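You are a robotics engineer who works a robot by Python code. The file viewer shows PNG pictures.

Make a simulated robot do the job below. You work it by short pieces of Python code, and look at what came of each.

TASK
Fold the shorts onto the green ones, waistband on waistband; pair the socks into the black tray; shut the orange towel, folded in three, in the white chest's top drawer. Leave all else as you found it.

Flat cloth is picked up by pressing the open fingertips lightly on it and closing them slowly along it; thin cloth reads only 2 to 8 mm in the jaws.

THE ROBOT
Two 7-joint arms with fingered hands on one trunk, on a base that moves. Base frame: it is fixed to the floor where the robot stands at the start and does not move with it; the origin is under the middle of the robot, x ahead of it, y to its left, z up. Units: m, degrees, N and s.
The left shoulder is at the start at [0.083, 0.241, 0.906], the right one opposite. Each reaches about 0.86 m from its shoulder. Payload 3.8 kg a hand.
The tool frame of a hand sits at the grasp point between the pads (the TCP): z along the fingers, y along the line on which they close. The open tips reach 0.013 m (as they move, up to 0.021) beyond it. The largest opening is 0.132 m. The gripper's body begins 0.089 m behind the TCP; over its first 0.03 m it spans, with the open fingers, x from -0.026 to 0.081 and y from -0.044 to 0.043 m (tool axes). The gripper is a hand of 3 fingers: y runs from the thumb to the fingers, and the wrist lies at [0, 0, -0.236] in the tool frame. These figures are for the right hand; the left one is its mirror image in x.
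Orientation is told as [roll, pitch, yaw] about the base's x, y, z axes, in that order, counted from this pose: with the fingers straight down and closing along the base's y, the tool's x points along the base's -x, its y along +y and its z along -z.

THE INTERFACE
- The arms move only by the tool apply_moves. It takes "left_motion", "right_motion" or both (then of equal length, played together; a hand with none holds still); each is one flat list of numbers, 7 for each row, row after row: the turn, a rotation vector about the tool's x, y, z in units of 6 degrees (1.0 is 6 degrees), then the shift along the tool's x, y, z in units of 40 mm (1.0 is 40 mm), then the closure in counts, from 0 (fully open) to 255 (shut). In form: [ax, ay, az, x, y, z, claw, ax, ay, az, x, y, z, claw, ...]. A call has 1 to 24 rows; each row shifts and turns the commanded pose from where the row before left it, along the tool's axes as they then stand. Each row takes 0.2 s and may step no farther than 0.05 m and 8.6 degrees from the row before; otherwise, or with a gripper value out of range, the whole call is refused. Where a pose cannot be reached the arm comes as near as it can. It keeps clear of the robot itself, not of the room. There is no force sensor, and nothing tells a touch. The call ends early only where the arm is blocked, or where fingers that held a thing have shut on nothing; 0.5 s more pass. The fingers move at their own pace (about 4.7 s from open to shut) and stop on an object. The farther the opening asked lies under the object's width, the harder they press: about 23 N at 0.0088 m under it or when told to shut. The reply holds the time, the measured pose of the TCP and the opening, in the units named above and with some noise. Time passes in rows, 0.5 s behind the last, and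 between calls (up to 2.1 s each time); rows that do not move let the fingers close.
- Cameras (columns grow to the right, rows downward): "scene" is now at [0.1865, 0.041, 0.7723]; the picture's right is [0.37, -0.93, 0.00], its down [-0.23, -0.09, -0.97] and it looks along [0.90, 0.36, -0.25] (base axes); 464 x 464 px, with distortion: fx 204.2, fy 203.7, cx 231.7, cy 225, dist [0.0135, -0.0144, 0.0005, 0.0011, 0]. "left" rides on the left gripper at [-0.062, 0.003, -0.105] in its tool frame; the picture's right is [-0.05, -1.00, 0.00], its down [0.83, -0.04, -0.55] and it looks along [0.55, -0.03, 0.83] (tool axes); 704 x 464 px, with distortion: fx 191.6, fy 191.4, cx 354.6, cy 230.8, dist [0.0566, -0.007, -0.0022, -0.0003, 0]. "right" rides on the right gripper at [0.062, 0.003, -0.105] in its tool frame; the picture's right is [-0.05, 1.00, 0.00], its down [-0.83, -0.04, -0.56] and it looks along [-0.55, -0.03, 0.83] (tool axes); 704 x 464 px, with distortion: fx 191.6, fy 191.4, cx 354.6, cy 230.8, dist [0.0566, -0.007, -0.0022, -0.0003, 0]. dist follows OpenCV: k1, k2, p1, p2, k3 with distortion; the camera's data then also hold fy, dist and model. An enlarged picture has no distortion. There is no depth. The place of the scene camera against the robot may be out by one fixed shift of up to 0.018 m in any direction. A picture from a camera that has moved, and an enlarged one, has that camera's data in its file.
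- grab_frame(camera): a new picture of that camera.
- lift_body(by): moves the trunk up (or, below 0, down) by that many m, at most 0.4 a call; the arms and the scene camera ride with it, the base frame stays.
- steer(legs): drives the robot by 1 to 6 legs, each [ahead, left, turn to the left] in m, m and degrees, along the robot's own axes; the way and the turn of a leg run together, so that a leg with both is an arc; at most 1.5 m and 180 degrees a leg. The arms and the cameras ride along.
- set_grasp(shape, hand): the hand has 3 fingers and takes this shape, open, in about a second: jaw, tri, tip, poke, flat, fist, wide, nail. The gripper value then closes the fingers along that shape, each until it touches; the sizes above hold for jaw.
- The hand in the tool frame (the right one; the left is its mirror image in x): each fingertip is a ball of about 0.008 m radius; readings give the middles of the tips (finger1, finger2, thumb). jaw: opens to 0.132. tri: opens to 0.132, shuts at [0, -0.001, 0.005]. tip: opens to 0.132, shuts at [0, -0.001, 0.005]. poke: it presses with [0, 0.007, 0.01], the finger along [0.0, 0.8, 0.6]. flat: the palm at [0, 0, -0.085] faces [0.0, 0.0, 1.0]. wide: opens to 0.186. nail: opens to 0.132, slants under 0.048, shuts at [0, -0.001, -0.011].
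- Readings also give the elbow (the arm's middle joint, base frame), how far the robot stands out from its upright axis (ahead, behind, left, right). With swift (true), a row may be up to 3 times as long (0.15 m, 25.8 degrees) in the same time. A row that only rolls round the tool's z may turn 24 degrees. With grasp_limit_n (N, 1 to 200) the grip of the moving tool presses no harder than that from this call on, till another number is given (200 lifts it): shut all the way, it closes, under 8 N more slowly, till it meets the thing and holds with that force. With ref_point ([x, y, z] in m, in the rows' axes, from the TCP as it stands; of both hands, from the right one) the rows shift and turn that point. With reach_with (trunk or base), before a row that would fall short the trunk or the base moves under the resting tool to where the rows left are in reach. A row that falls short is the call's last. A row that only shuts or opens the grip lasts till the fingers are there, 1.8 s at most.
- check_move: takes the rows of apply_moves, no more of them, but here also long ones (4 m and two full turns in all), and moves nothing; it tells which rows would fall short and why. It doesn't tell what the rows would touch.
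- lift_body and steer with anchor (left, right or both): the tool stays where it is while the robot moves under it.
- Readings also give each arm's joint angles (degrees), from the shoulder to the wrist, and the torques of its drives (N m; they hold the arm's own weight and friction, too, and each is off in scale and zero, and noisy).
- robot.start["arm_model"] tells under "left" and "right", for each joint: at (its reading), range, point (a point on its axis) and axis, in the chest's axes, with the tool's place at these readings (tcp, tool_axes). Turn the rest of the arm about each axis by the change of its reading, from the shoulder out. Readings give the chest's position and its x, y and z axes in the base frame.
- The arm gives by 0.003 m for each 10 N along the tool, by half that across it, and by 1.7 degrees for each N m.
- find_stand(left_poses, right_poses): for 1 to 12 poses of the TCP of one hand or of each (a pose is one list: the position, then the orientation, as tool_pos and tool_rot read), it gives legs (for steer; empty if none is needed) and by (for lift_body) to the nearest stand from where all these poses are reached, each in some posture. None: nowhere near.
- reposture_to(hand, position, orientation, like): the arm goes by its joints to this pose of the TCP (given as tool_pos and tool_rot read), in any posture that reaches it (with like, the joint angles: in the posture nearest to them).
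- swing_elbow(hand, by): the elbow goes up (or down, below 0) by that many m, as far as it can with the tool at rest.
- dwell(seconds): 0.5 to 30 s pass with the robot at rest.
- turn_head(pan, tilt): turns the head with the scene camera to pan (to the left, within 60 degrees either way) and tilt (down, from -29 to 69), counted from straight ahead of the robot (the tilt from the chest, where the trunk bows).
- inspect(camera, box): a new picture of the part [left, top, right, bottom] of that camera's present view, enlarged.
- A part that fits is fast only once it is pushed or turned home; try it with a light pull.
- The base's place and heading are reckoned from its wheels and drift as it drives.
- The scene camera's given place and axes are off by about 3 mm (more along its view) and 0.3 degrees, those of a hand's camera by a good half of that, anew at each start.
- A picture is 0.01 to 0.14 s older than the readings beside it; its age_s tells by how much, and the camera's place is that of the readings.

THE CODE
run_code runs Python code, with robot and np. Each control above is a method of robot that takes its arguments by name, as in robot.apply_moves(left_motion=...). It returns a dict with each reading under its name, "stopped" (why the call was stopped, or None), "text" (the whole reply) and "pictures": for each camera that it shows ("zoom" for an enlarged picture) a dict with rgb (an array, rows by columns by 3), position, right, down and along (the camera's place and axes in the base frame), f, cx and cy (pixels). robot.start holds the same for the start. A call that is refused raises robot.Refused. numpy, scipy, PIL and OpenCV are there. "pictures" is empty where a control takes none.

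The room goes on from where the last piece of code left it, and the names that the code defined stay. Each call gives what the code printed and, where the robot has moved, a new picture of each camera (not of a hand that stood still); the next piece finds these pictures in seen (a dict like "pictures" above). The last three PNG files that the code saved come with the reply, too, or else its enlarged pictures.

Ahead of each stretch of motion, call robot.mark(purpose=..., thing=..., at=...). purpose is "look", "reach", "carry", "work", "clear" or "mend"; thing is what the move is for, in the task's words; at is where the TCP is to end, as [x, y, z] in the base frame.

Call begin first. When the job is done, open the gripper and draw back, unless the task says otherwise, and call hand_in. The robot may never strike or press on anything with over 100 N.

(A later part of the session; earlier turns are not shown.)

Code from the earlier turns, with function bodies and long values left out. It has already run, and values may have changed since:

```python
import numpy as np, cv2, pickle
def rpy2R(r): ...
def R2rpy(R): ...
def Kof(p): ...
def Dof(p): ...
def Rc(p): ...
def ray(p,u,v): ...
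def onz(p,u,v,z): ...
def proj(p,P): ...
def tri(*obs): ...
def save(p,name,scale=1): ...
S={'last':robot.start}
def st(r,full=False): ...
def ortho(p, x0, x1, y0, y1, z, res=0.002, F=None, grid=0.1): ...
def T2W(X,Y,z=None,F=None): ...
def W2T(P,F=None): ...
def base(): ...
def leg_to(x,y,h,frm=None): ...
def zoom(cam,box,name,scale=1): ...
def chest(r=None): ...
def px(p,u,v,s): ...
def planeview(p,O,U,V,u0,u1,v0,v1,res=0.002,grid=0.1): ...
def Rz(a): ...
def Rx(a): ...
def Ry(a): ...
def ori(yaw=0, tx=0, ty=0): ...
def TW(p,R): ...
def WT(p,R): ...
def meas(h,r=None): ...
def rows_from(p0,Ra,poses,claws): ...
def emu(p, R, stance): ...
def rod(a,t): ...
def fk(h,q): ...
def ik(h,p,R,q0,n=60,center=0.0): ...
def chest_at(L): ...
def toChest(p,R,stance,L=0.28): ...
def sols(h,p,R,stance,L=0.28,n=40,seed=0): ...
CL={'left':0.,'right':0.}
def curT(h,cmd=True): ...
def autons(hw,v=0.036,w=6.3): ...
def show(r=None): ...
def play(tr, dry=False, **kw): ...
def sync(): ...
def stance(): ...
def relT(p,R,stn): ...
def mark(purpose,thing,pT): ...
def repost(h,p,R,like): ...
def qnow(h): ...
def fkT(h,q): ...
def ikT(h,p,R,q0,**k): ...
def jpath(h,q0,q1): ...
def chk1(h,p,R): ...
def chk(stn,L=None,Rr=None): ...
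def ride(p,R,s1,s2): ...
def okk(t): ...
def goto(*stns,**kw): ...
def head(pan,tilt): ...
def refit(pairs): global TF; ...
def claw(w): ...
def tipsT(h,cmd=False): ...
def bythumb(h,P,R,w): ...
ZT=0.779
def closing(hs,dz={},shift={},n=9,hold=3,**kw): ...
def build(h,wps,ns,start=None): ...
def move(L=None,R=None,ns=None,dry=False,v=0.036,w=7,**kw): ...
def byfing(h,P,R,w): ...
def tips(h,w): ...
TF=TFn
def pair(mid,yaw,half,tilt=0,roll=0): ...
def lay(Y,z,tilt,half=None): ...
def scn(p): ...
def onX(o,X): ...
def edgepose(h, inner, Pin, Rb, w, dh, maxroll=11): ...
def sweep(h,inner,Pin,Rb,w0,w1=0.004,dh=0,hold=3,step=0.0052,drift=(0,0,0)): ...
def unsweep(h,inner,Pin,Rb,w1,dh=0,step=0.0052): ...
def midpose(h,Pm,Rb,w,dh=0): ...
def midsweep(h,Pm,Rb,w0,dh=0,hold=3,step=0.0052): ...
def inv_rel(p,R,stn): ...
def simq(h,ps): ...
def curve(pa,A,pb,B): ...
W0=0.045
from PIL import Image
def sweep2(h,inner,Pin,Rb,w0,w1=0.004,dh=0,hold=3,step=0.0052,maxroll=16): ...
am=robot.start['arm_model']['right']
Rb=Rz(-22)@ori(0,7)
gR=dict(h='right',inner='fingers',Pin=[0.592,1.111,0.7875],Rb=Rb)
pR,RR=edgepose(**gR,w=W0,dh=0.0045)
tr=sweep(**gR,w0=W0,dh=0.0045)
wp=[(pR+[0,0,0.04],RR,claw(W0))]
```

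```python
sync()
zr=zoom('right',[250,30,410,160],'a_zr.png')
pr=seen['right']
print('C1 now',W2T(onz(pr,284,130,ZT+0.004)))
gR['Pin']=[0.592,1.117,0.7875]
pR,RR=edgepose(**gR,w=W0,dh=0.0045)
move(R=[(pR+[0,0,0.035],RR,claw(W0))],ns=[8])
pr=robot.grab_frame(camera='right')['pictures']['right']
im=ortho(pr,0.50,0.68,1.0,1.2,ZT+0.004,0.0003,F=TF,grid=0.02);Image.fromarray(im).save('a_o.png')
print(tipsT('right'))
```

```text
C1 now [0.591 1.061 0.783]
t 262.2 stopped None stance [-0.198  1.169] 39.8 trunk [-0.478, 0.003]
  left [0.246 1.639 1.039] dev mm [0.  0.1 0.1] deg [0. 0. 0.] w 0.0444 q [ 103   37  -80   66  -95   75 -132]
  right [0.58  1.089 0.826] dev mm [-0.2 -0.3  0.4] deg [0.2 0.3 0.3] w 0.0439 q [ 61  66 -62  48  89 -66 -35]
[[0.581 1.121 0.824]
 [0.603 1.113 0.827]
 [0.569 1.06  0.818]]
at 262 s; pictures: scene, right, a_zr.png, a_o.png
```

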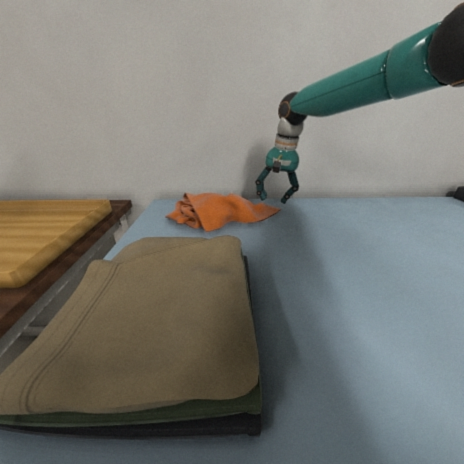

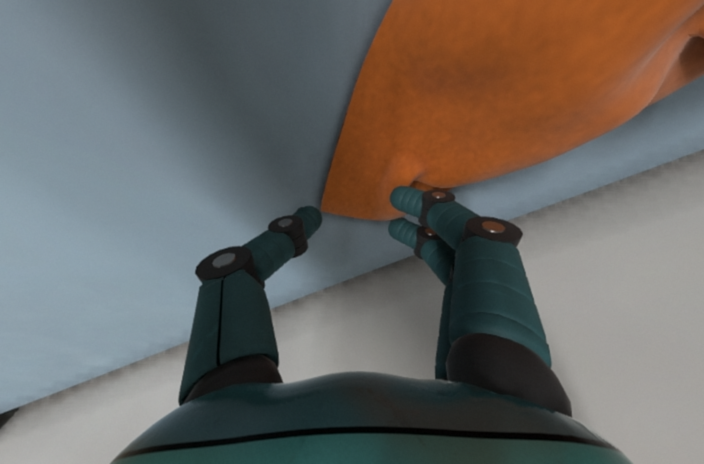

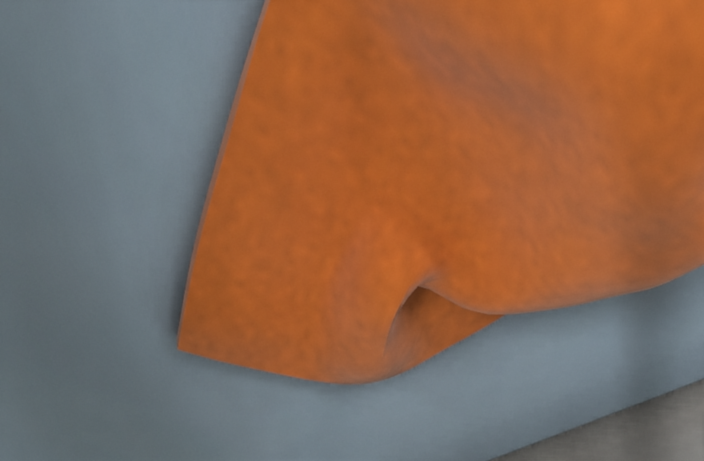

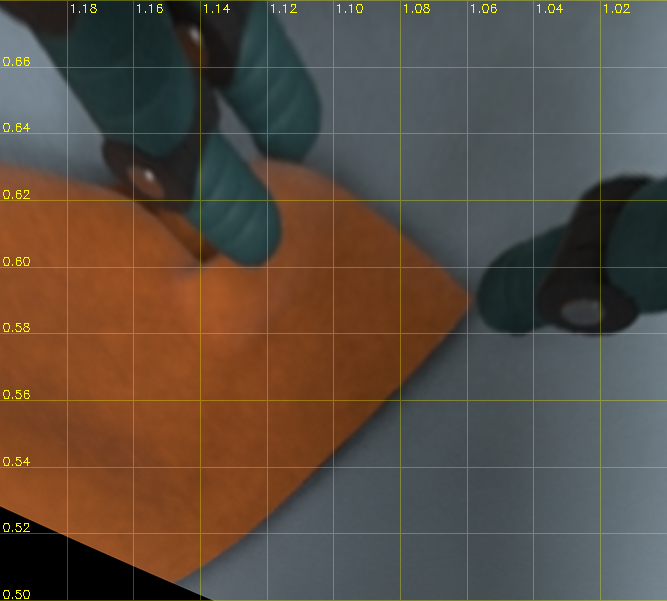

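```python
gR['Pin']=[0.591,1.116,0.7872]
pR,RR=edgepose(**gR,w=W0,dh=0.0045)
mark('reach','the orange towel',pR)
move(R=[(pR+[0,0,0.01],RR,claw(W0)),(pR,RR,claw(W0))],ns=[1,2])
print(tipsT('right'))
tr=sweep(**gR,w0=W0,dh=0.0045)
play({'right':tr},dry=True)
zs=zoom('scene',[230,160,320,250],'a_zs.png')
```

```text
t 263.3 stopped None stance [-0.198  1.168] 39.8 trunk [-0.478, 0.003]
  left [0.245 1.639 1.039] dev mm [-0.7  0.  -0.3] deg [0. 0. 0.] w 0.0444 q [ 103   37  -80   66  -95   75 -132]
  right [0.579 1.087 0.794] dev mm [-0.2 -0.6  3.8] deg [-0.   0.2  0. ] w 0.0445 q [ 60  63 -62  43  89 -64 -37]
[[0.58  1.12  0.792]
 [0.602 1.112 0.795]
 [0.569 1.06  0.786]]
every row is in reach
at 263 s; pictures: scene, right, a_zs.png
```

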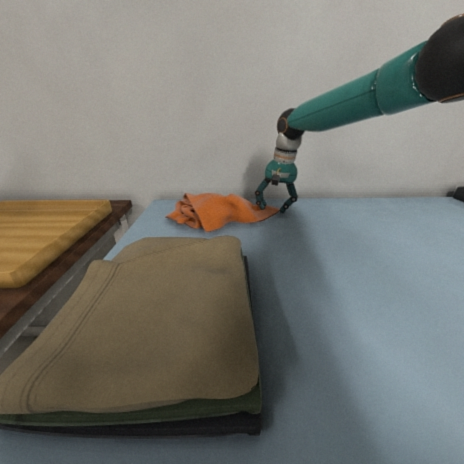

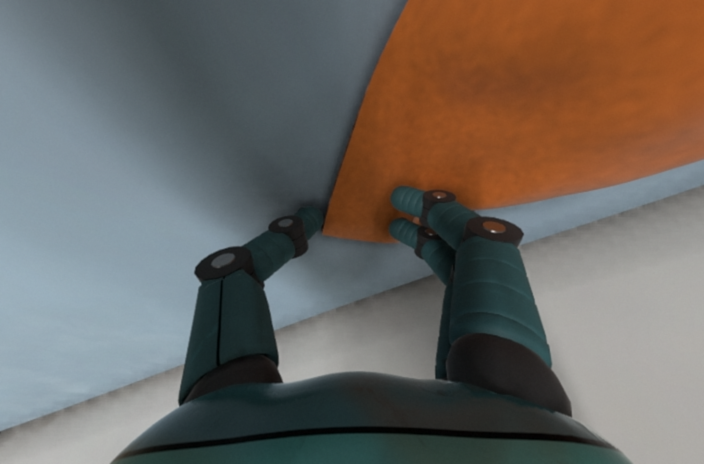

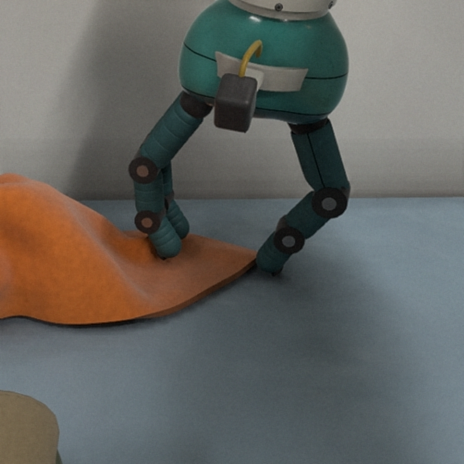

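```python
play({'right':tr})
print(tipsT('right'),S['last']['right_fingertips'])
zs=zoom('scene',[230,160,320,250],'a_zs.png')
zr=zoom('right',[280,150,440,280],'a_zr.png')
```

```text
t 265.7 stopped None stance [-0.198  1.169] 39.8 trunk [-0.478, 0.003]
  left [0.246 1.639 1.039] dev mm [-0.4  0.1  0. ] deg [0. 0. 0.] w 0.0444 q [ 103   37  -80   66  -95   75 -132]
  right [0.589 1.111 0.793] dev mm [0.2 0.3 2.8] deg [ 0.2 -0.1  0.2] w 0.0071 q [ 60  61 -59  41  90 -61 -39]
[[0.581 1.123 0.79 ]
 [0.603 1.113 0.793]
 [0.587 1.106 0.791]] [[0.0121, 0.0082, 0.003], [-0.012, 0.0063, 0.003], [0.0001, -0.005, 0.0012]]
at 266 s; pictures: scene, right, a_zs.png, a_zr.png
```

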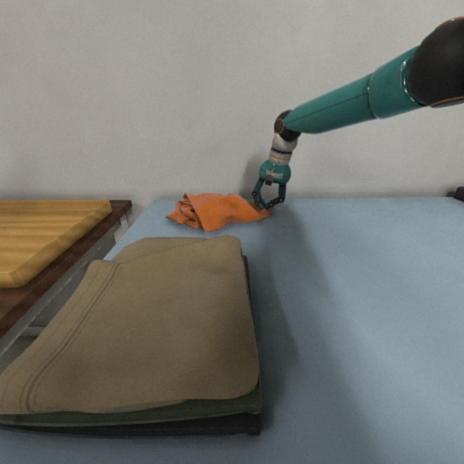

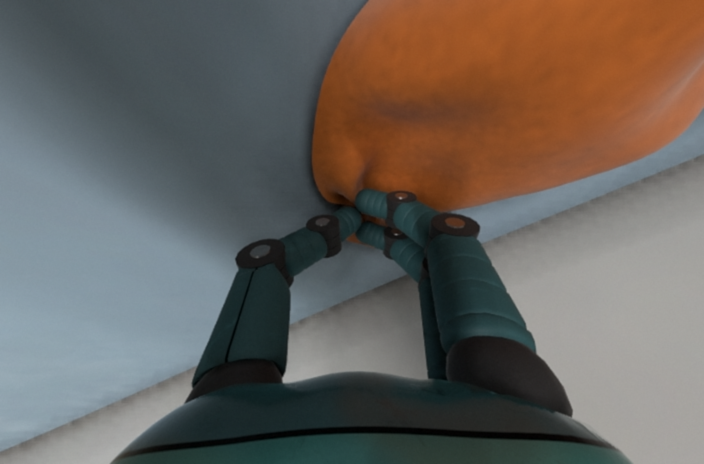

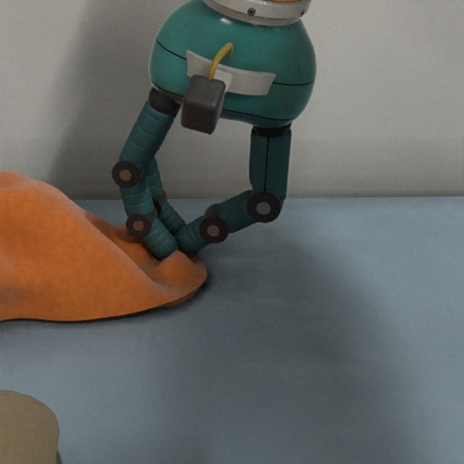

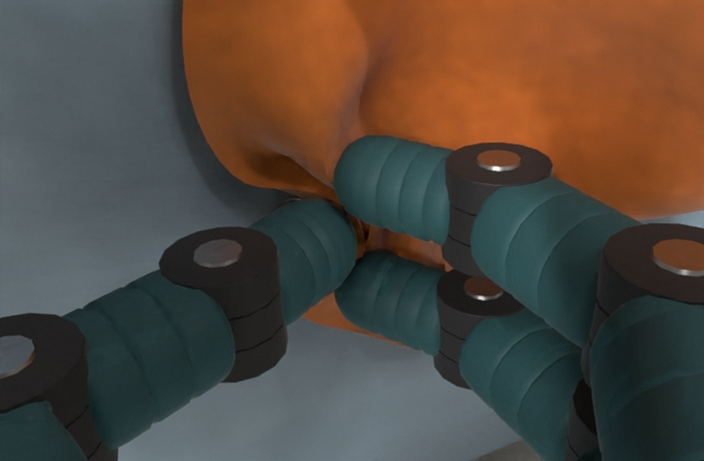

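```python
p0,R0_=curT('right')
wp=[(p0+[-0.002,0.0,0.015],R0_,255),(p0+[-0.015,0.003,0.06],R0_,255)]
mark('carry','the orange towel',wp[-1][0])
move(R=wp,ns=[2,3])
print(S['last']['right_fingertips'])
zs=zoom('scene',[230,140,320,230],'a_zs.png')
zr=zoom('right',[280,150,440,280],'a_zr.png')
```

```text
t 267.2 stopped None stance [-0.198  1.169] 39.8 trunk [-0.478, 0.003]
  left [0.246 1.639 1.039] dev mm [0.  0.1 0. ] deg [0. 0. 0.] w 0.0444 q [ 103   37  -80   66  -95   75 -132]
  right [0.574 1.114 0.851] dev mm [ 0.2 -0.   1.1] deg [ 0.1 -0.   0.2] w 0.0012 q [ 62  70 -62  57  90 -64 -30]
[[0.0121, 0.0046, 0.0029], [-0.0125, 0.0069, 0.004], [0.0, -0.003, 0.0025]]
at 267 s; pictures: scene, right, a_zs.png, a_zr.png
```

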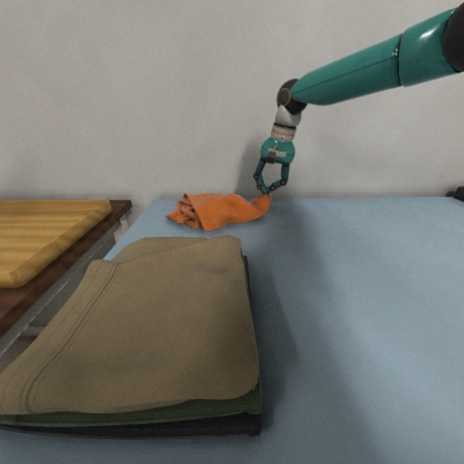

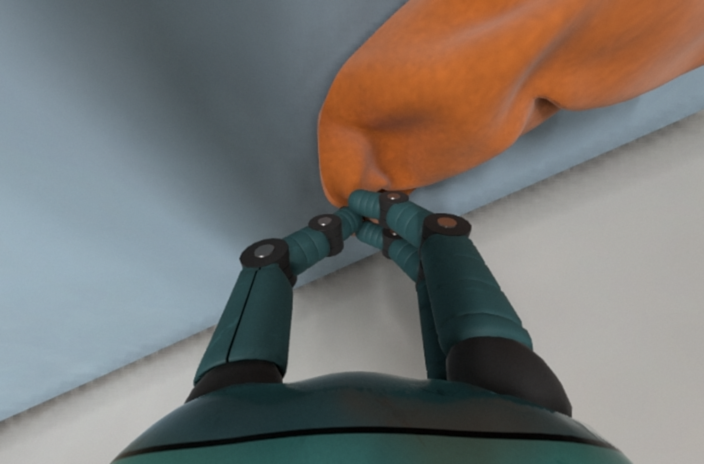

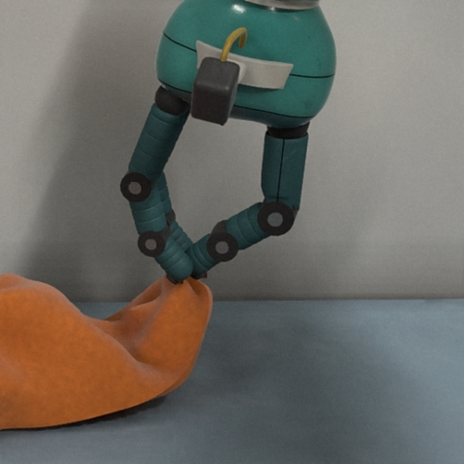

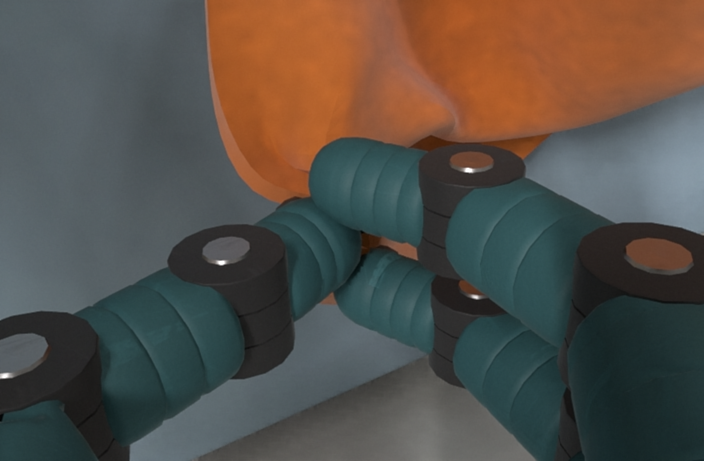

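```python
p0,R0_=curT('right')
wp=[([0.50,1.10,1.04],Rz(-25)@ori(0,10),255)]
mark('carry','the orange towel',wp[-1][0])
move(R=wp,ns=[9])
print(S['last']['right_fingertips'])
zs=zoom('scene',[150,50,350,250],'a_zs.png',2)
zr=zoom('right',[280,150,440,280],'a_zr.png')
```

```text
t 269.6 stopped None stance [-0.198  1.168] 39.8 trunk [-0.478, 0.003]
  left [0.246 1.638 1.039] dev mm [-0.  -0.1  0. ] deg [0. 0. 0.] w 0.0444 q [ 103   37  -80   66  -95   75 -132]
  right [0.5   1.099 1.041] dev mm [ 0.  -0.6  1. ] deg [ 0.3 -0.  -0.1] w 0.0 q [ 78  84 -60  81  88 -94 -10]
[[0.012, 0.0027, 0.0041], [-0.0119, 0.0075, 0.0052], [0.0005, -0.0041, 0.0028]]
at 271 s; pictures: scene, right, a_zs.png, a_zr.png
```

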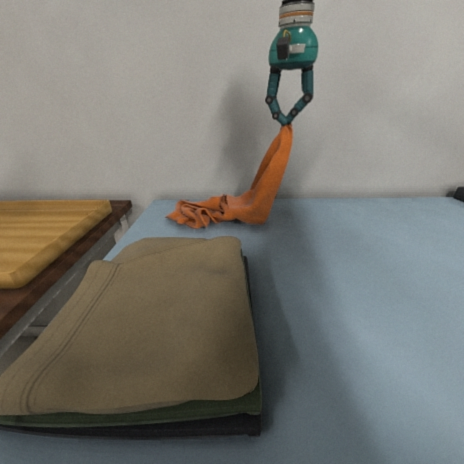

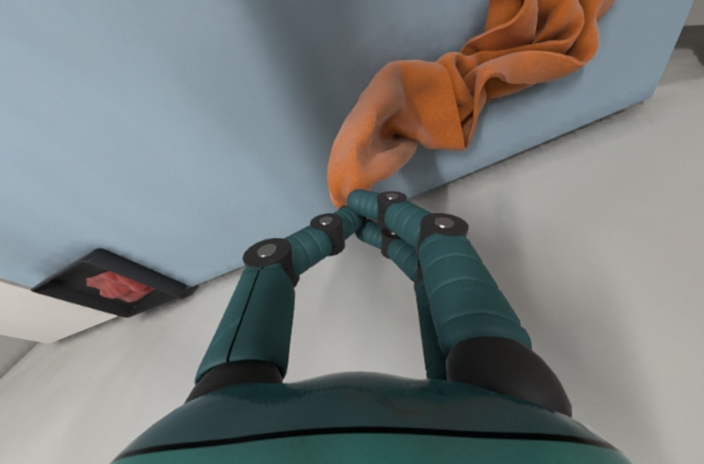

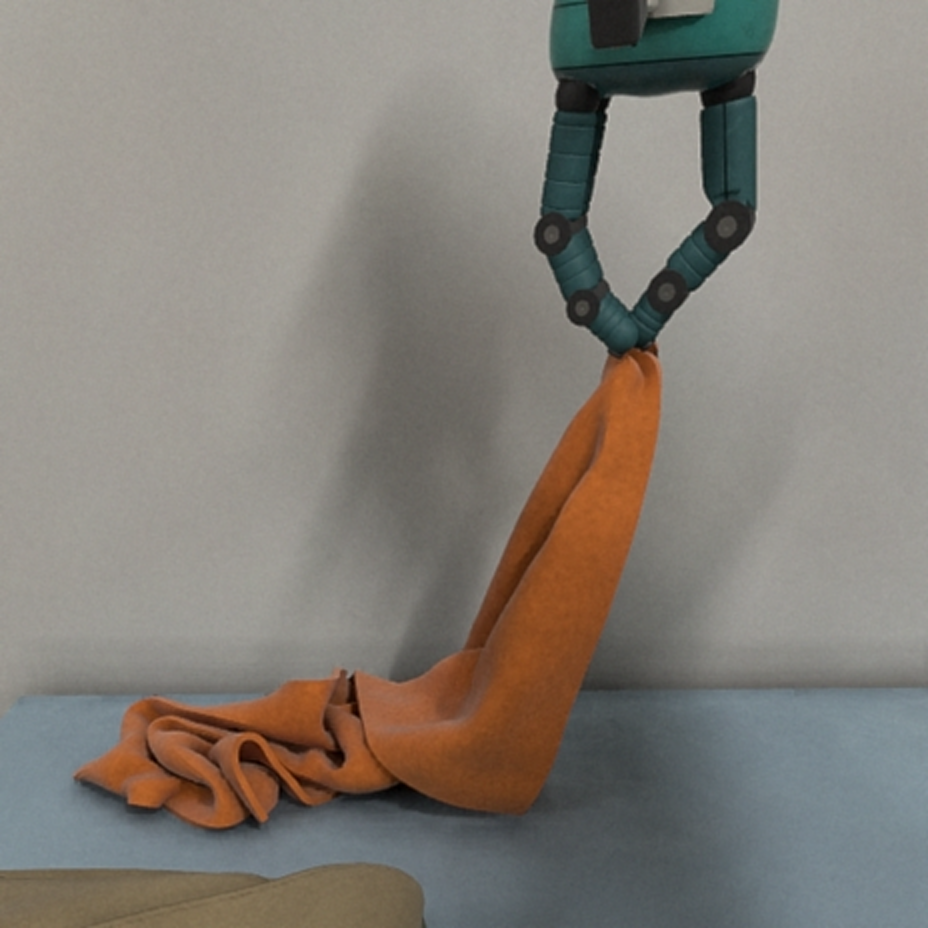

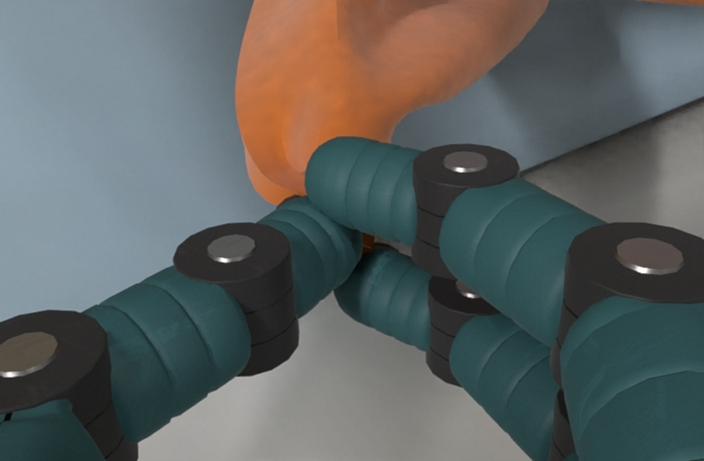

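```python
stn1=(-0.21,1.12,10)
mark('carry','the orange towel',[0.36,0.71,1.04])
goto(stn1)
sync()
head(-30,30)
print(S['last']['right_fingertips'])
```

```text
t 273.6 stopped None stance [-0.214  1.122] 9.1 trunk [-0.479, 0.002]
  left [0.411 1.298 1.04 ] dev mm [ 3.4 -1.4  0.2] deg [-0.   0.   0.1] w 0.0444 q [ 103   37  -80   66  -95   75 -132]
  right [0.355 0.705 1.04 ] dev mm [ 3.9 -1.4  0.1] deg [-0.1  0.1  0.1] w 0.0 q [ 78  84 -61  81  87 -94 -10]
[[0.0123, 0.0024, 0.0036], [-0.0119, 0.0075, 0.0052], [0.0001, -0.0042, 0.0024]]
at 275 s; pictures: scene, right, left
```

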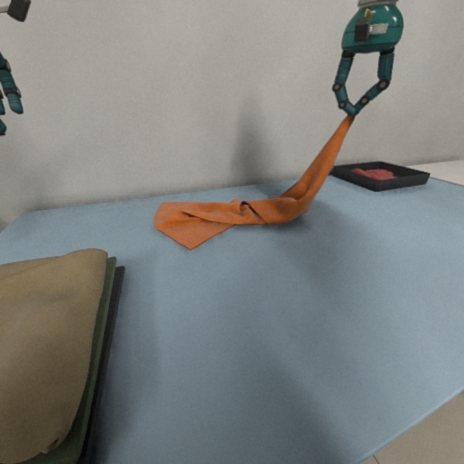

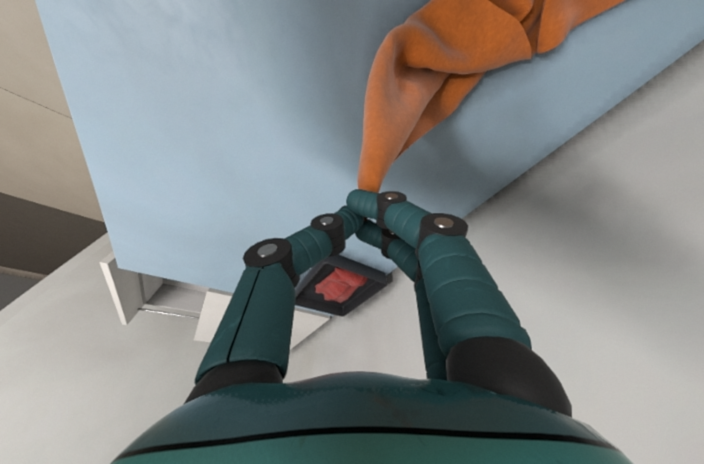

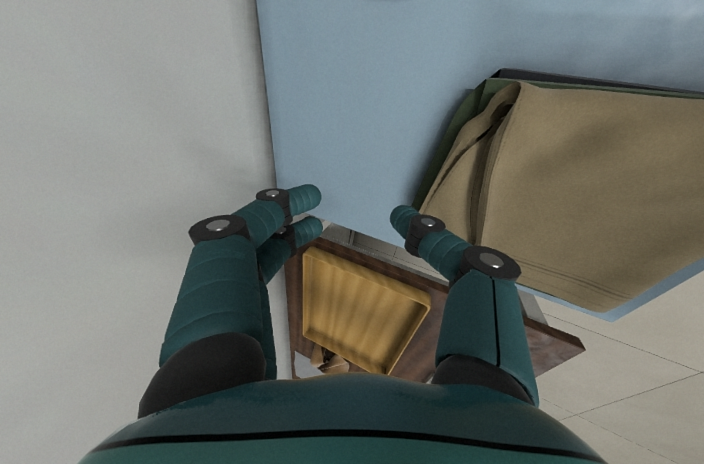

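```python
zs=zoom('scene',[140,70,370,300],'a_zs.png',2)
zs2=zoom('scene',[225,150,335,260],'a_zs2.png',2)
zr=zoom('right',[330,0,630,200],'a_zr.png',2)
```

```text
at 275 s; pictures: a_zs.png, a_zs2.png, a_zr.png
```

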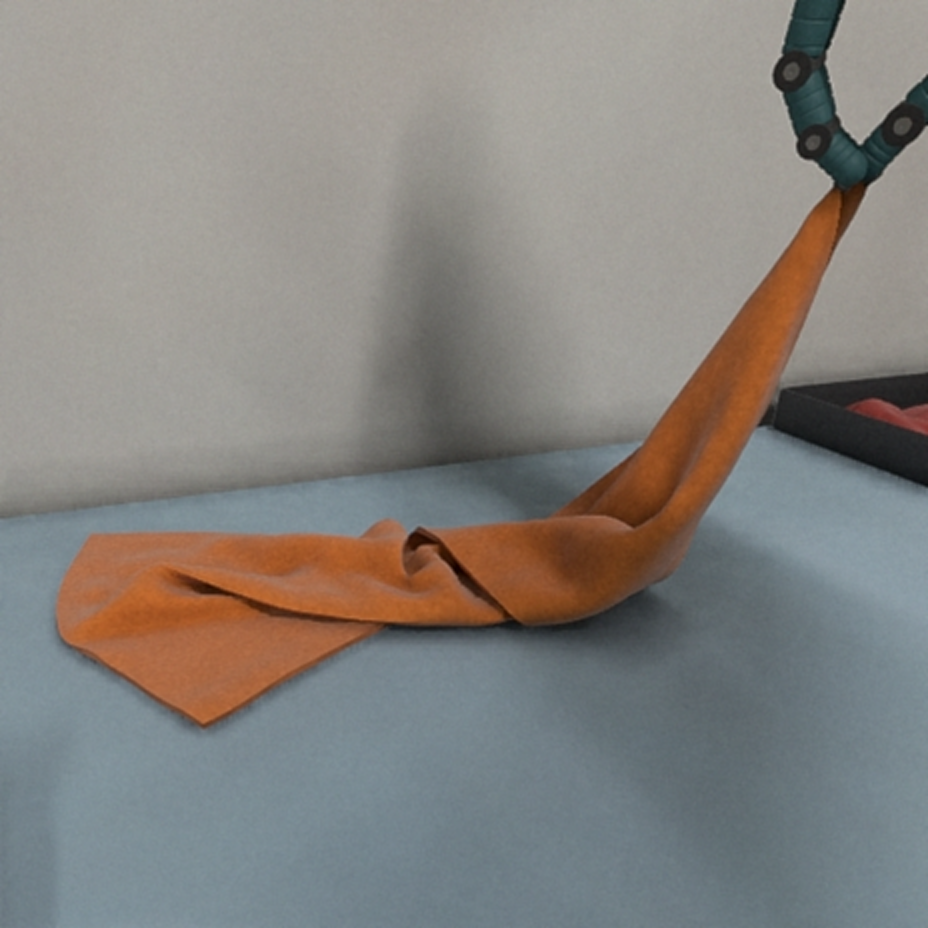

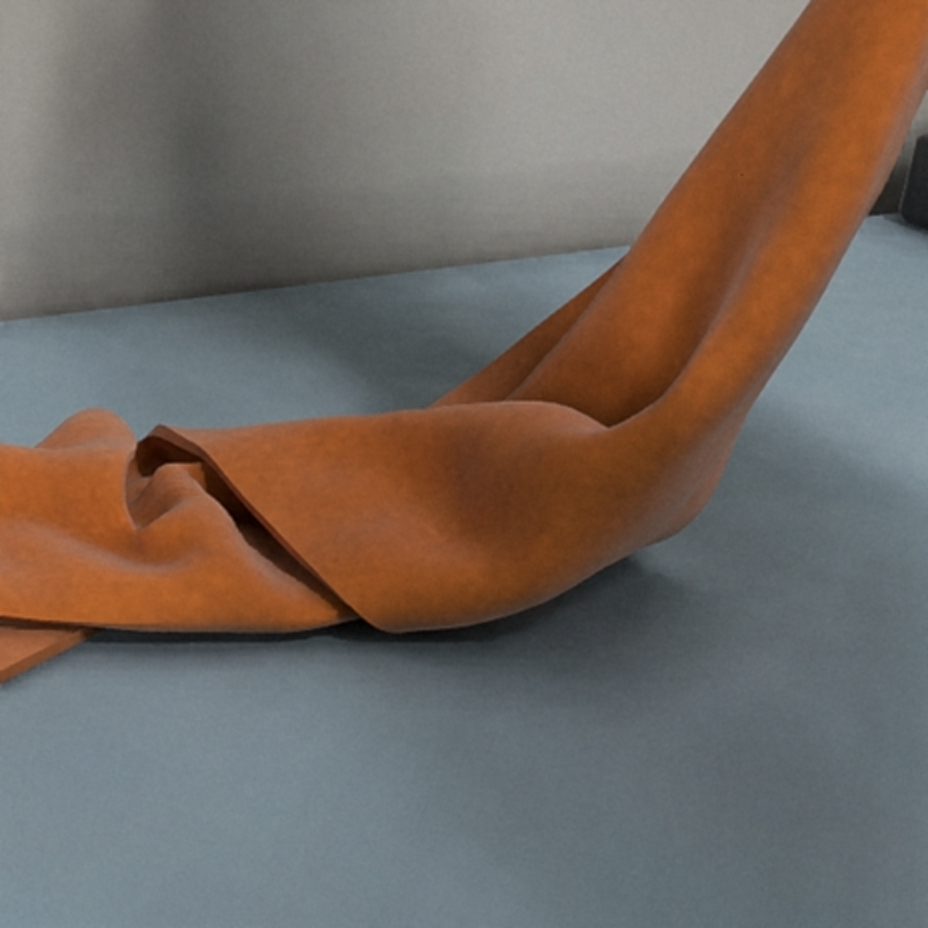

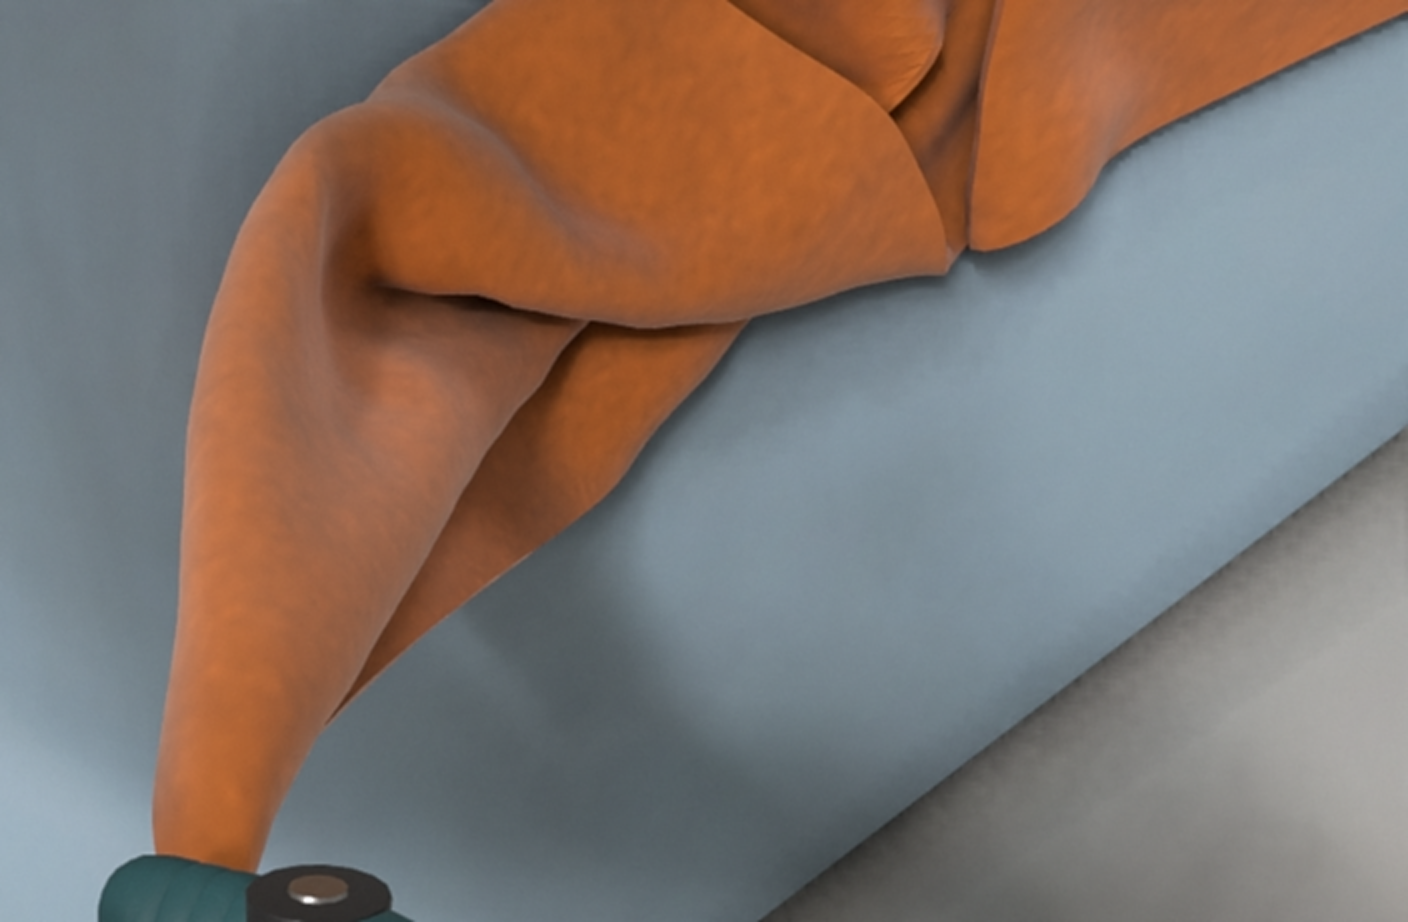

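```python
s=scn(zs)
for n,(u,v) in dict(A=(205,725),B=(92,537),mid=(60,620),mid2=(75,647),Aedge=(385,627),farfold=(390,524),near=(530,626)).items():
    print(n,W2T(onz(*px(s,u,v,2),ZT+0.003)).round(3))
zs3=zoom('scene',[145,180,255,290],'a_zs3.png',2)
ps=robot.grab_frame(camera='scene')['pictures']['scene']
Image.fromarray(ortho(s,0.25,0.70,0.7,1.3,ZT+0.004,0.0006,F=TF,grid=0.05)).save('a_o.png')
print(S['last']['right_joint torques'])
```

```text
A [0.354 1.066 0.782]
B [0.637 1.102 0.782]
mid [0.503 1.133 0.782]
mid2 [0.464 1.126 0.782]
Aedge [0.418 0.935 0.782]
farfold [0.575 0.868 0.782]
near [0.385 0.846 0.782]
[16.02, 8.53, 4.88, -0.49, -0.15, -0.01, 0.0]
at 275 s; pictures: a_zs3.png, a_o.png
```

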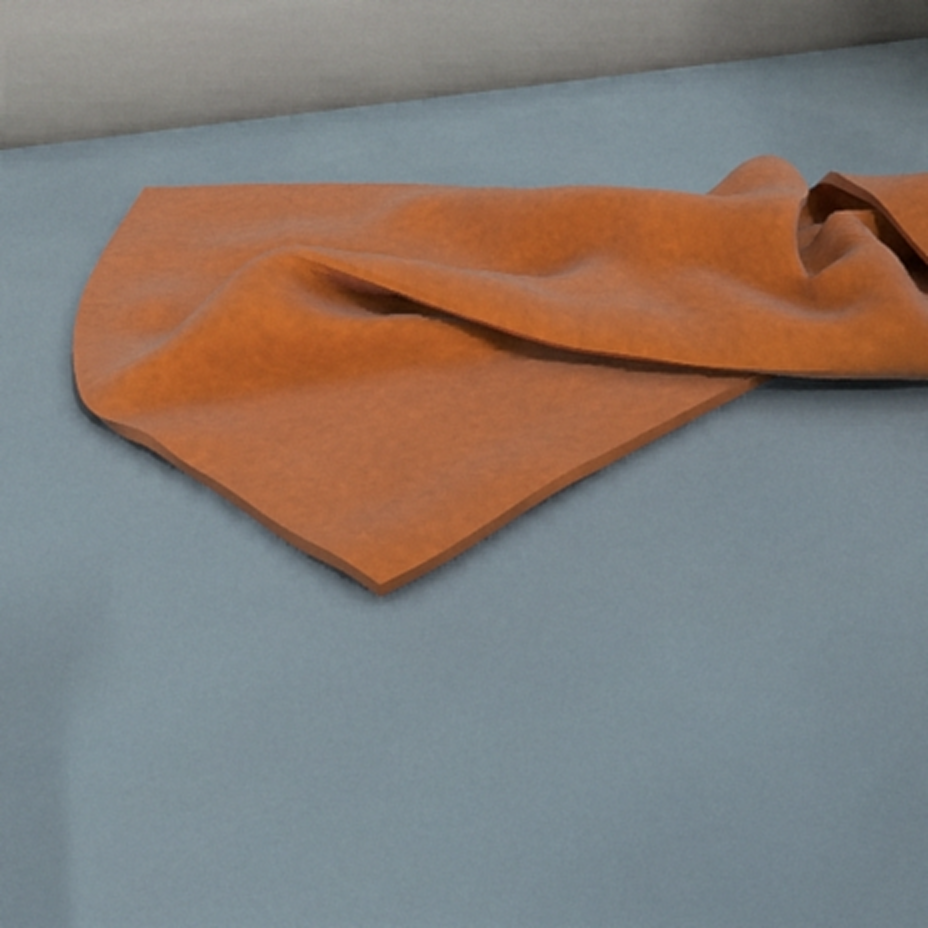

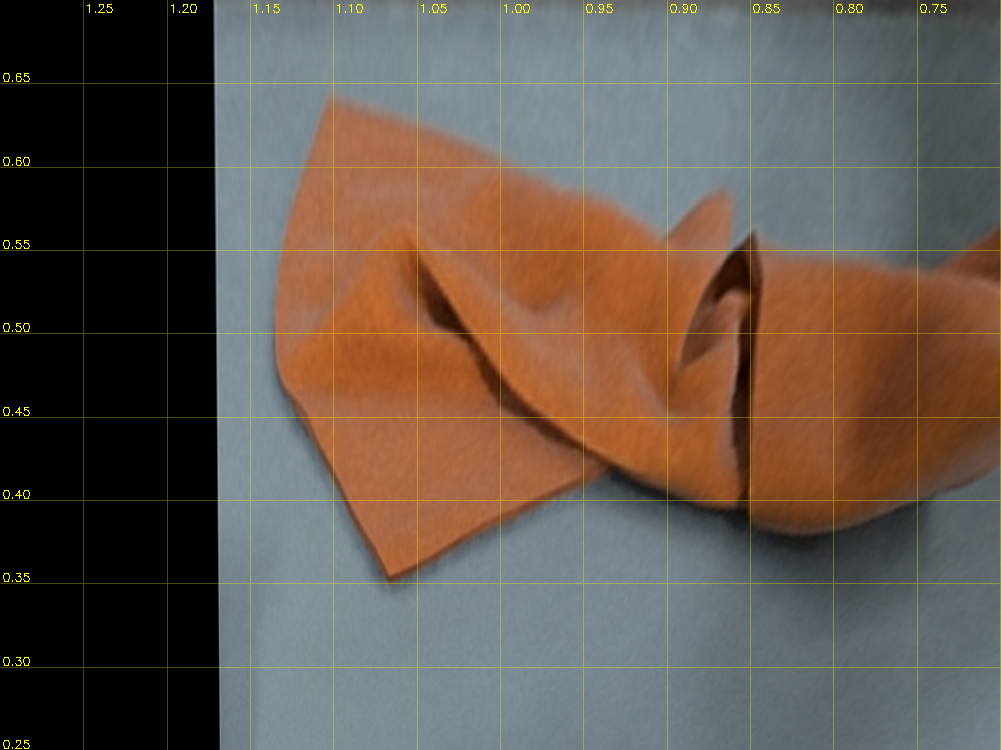

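```python
A=np.array([0.354,1.066]);ue=np.array([0.877,0.479]);un=np.array([0.479,-0.877])
W1=0.052
gL=dict(h='left',inner='thumb',Pin=list(A+0.03*ue+0.055*un)+[0.7875],Rb=Rz(29)@ori(0,0))
pL,RL=edgepose(**gL,w=W1,dh=0.003)
print(pL,(pL+tips('left',W1)@RL.T).round(4))
p0,R0_=curT('right');pl0,Rl0=curT('left')
wR=[([0.345,0.645,0.94],Rz(-50)@ori(0,5),255),([0.33,0.60,0.825],Rz(-45)@ori(0,5),255)]
wL=[([0.38,1.14,0.97],Rz(-20)@ori(0,8),claw(W1)),(pL+[0,0,0.045],RL,claw(W1))]
move(L=wL,R=wR,ns=[10,8],dry=True)
print(simq('left',[(w[0],w[1]) for w in wL]))
```

```text
[0.39  1.062 0.791] [[0.384 1.097 0.784]
 [0.363 1.086 0.784]
 [0.407 1.032 0.787]]
rows [10, 8]
left hand would fall short: row 13, 14, 15, 16, 17, 18 (row 13: the arm is stretched; short by 0.022 m and 6.0 degrees; the last pose is in reach with the trunk moved by -0.1 m; with reach_with the robot looks for a place from which the rows are in reach)
[(array([103.,   9., -78.,  37., -87.,  81., -71.]), np.float64(0.0)), (array([ 93.,  -7., -82.,  21., -88.,  74., -24.]), np.float64(0.0589))]
at 275 s; pictures: scene
```

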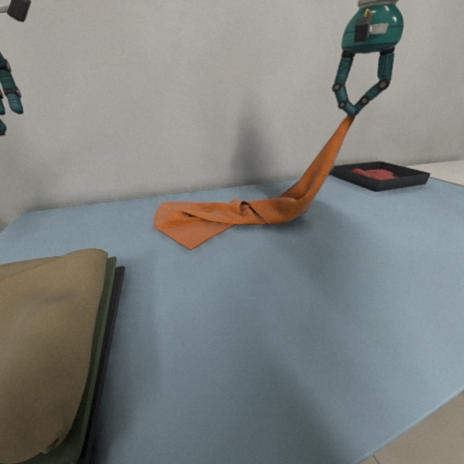

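```python
S1=(-0.2,0.95,0)
gL=dict(h='left',inner='thumb',Pin=list(A+0.03*ue+0.055*un)+[0.7875],Rb=Rz(29)@ori(0,8))
pL,RL=edgepose(**gL,w=W1,dh=0.003)
trL=sweep(**gL,w0=W1,dh=0.003)
print(chk(S1,[([0.39,1.09,0.95],Rz(-20)@ori(0,12)),(pL+[0,0,0.04],RL),(pL,RL),trL[0][-1]],None))
for B_ in ([0.37,1.0],[0.35,0.97],[0.33,0.95]):
    print(B_,chk(S1,None,[([0.38,0.8,0.95],ori(0,10)),(B_+[0.79],Rz(10)@ori(0,8))])[:120])
mark('carry','the orange towel',wR[-1][0])
move(R=wR,ns=[5,5],dry=True)
```

```text
every row is in reach
[0.37, 1.0] every row is in reach
[0.35, 0.97] every row is in reach
[0.33, 0.95] every row is in reach
rows [5, 5]
every row is in reach
at 275 s; pictures: scene
```

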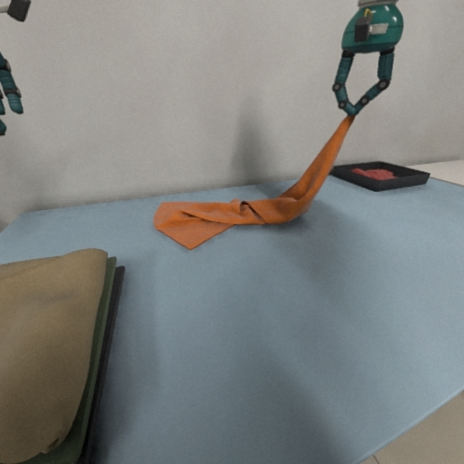

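```python
move(R=wR,ns=[5,5])
mark('clear','the orange towel',[0.37,0.92,0.99])
p0,R0_=curT('right')
move(R=[(p0,R0_,claw(0.03)),(p0+[0,0.02,0.07],R0_,claw(W1)),([0.36,0.92,0.99],Rz(-10)@ori(0,12),claw(W1))],ns=[1,3,9])
```

```text
t 277.4 stopped None stance [-0.214  1.122] 9.0 trunk [-0.479, 0.002]
  left [0.412 1.298 1.039] dev mm [ 0.1  0.2 -0.2] deg [0. 0. 0.] w 0.0444 q [ 103   37  -80   66  -95   74 -132]
  right [0.329 0.599 0.825] dev mm [-0.6 -0.6 -0.2] deg [ 0.2 -0.1 -0. ] w 0.0 q [ 53  80 -65  65  93 -66 -39]
t 281.0 stopped None stance [-0.214  1.122] 9.0 trunk [-0.479, 0.002]
  left [0.412 1.298 1.039] dev mm [ 0.2  0.3 -0.4] deg [0. 0. 0.] w 0.0444 q [ 103   37  -80   66  -95   75 -132]
  right [0.36 0.92 0.99] dev mm [0.1 0.2 0.1] deg [-0.1  0.   0. ] w 0.051 q [ 80  67 -62  95  81 -88 -25]
at 281 s; pictures: scene, right
```

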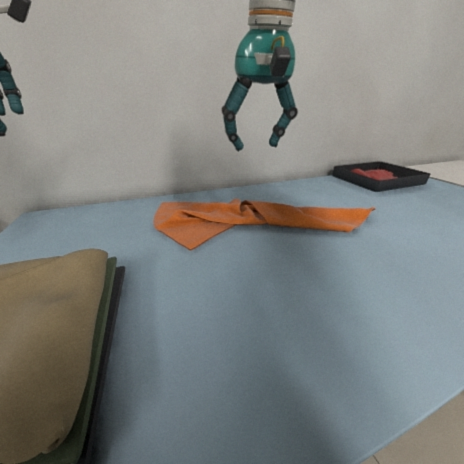

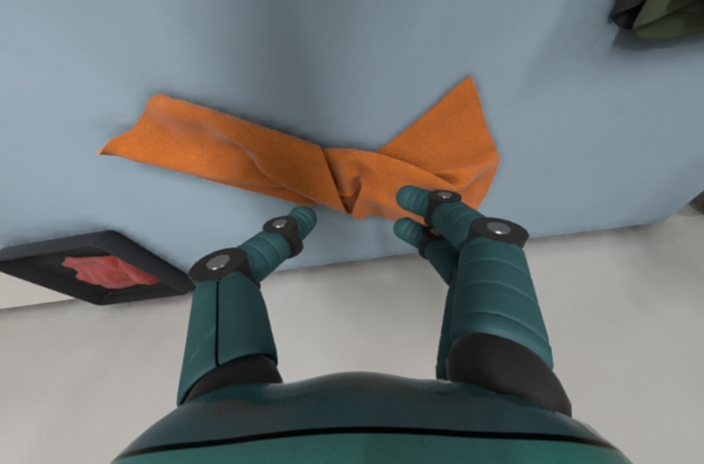

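```python
print('A by right cam',W2T(onz(seen['right'],470,74,ZT+0.004)))
mark('reach','the orange towel',pL+[0,0,0.04])
goto(S1);sync()
head(0,30)
s=scn(zoom('scene',[100,150,260,310],'a_zs.png',2))
print(curT('left')[0])
```

```text
A by right cam [0.353 1.065 0.783]
t 283.0 stopped None stance [-0.193  0.944] -0.3 trunk [-0.48, 0.002]
  left [0.447 1.019 1.04 ] dev mm [-5.9  3.2  0.1] deg [ 0.1 -0.  -0. ] w 0.0444 q [ 103   37  -80   66  -95   75 -132]
  right [0.335 0.655 0.99 ] dev mm [-6.4  3.  -0.4] deg [ 0.2  0.  -0.1] w 0.051 q [ 80  67 -62  95  81 -88 -25]
[0.447 1.019 1.04 ]
at 284 s; pictures: scene, right, left, a_zs.png
```

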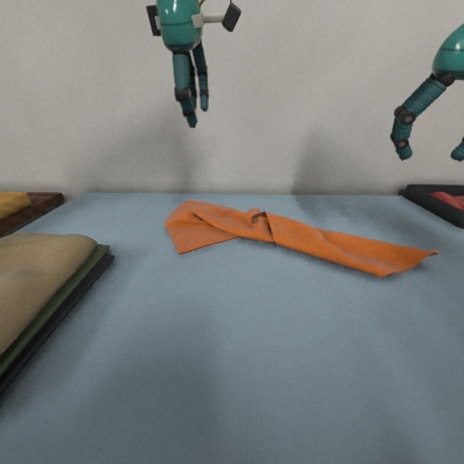

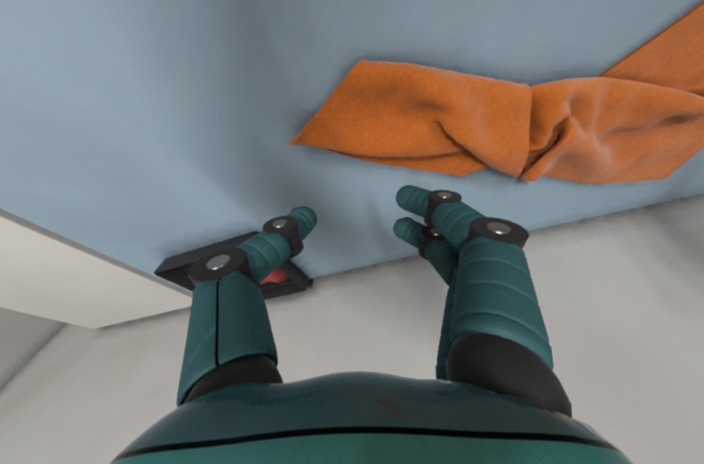

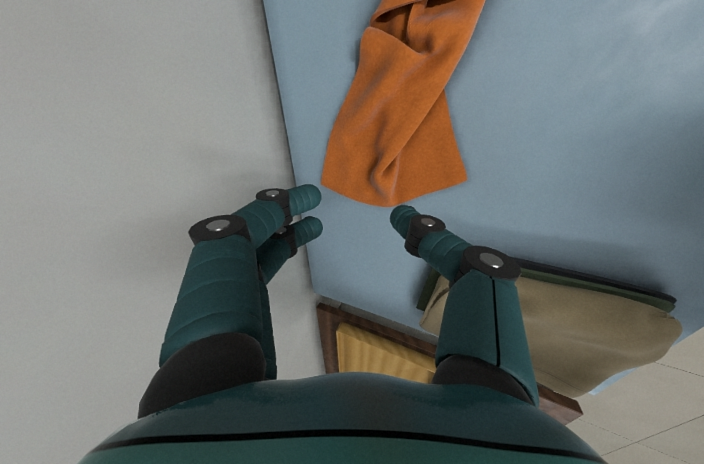

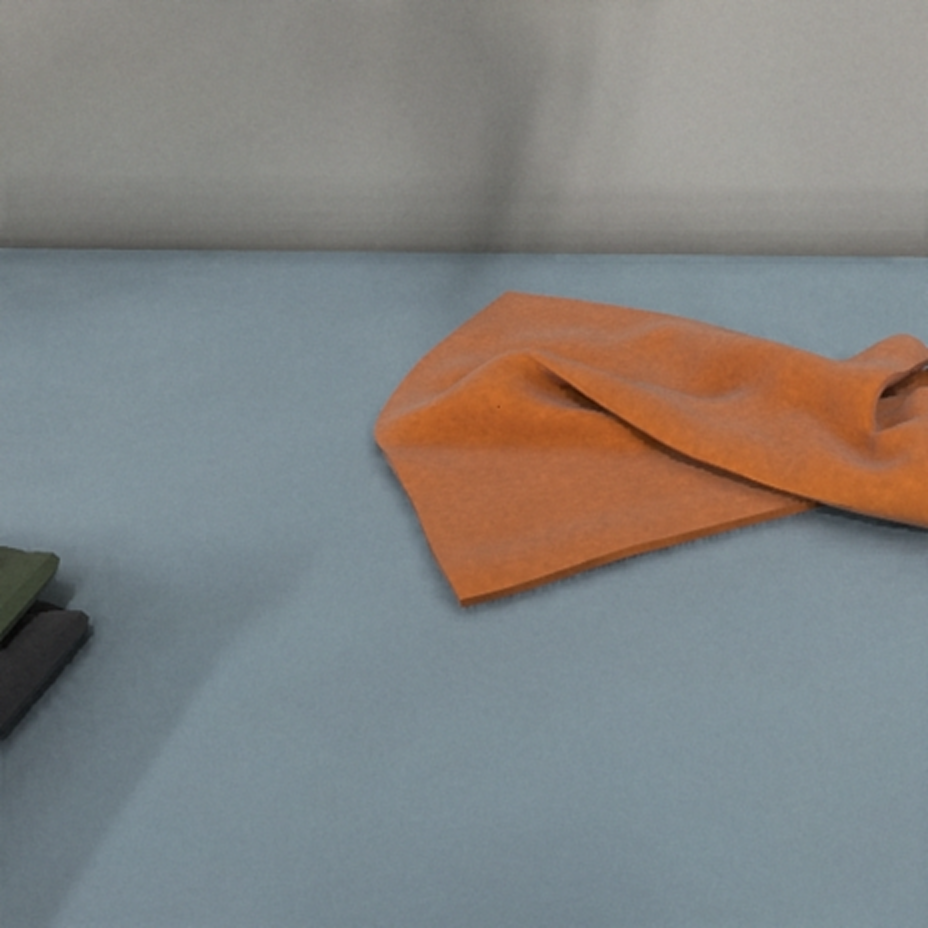

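```python
pl=seen['left']
X,e=tri((pl,467,180),px(s,462,600,2));print('A',W2T(X),e,W2T(onz(pl,467,180,ZT+0.004)),W2T(onz(*px(s,462,600,2),ZT+0.004)))
print('edge',W2T(onz(pl,430,194,ZT+0.004)),W2T(onz(pl,395,206,ZT+0.004)),'B',W2T(onz(pl,321,184,ZT+0.004)),'long',W2T(onz(pl,445,95,ZT+0.004)))
A=W2T(onz(pl,467,180,ZT+0.004))[:2]
W1=0.061
gL=dict(h='left',inner='thumb',Pin=list(A+0.03*ue+0.064*un)+[0.7875],Rb=Rz(29)@ori(0,7))
pL,RL=edgepose(**gL,w=W1,dh=0.003)
trL=sweep(**gL,w0=W1,dh=0.003)
print(chk(stance(),[(pL+[0,0,0.04],RL),(pL,RL),trL[0][-1]],None))
wL=[(pL+[0,0,0.04],RL,claw(W1))]
move(L=wL,dry=True)
```

```text
A [0.356 1.066 0.784] [0.0009, 0.0009] [0.356 1.065 0.783] [0.357 1.067 0.783]
edge [0.406 1.095 0.783] [0.465 1.127 0.783] B [0.632 1.101 0.783] long [0.415 0.953 0.783]
every row is in reach
rows [18]
every row is in reach
at 284 s; pictures: scene
```

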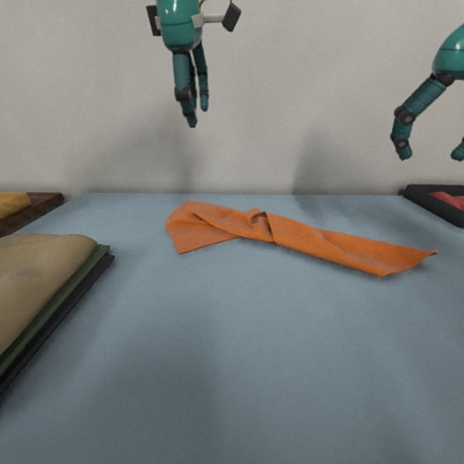

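```python
mark('reach','the orange towel',pL)
move(L=[(pL+[0,0,0.03],RL,claw(W1)),(pL+[0,0,0.008],RL,claw(W1)),(pL,RL,claw(W1))],ns=[15,1,2])
print(tipsT('left'))
zs=zoom('scene',[130,180,240,290],'a_zs.png',1)
```

```text
t 288.4 stopped None stance [-0.2    0.948] -0.1 trunk [-0.48, 0.002]
  left [0.394 1.06  0.794] dev mm [0.6 2.5 2.5] deg [ 0.1  0.  -0. ] w 0.061 q [ 82  27 -83  54 -99  70 -15]
  right [0.335 0.657 0.99 ] dev mm [ 0.3  2.6 -0.1] deg [-0.1  0.   0.1] w 0.051 q [ 80  67 -62  95  81 -88 -25]
[[0.387 1.099 0.789]
 [0.366 1.088 0.787]
 [0.414 1.025 0.789]]
at 288 s; pictures: scene, left, a_zs.png
```

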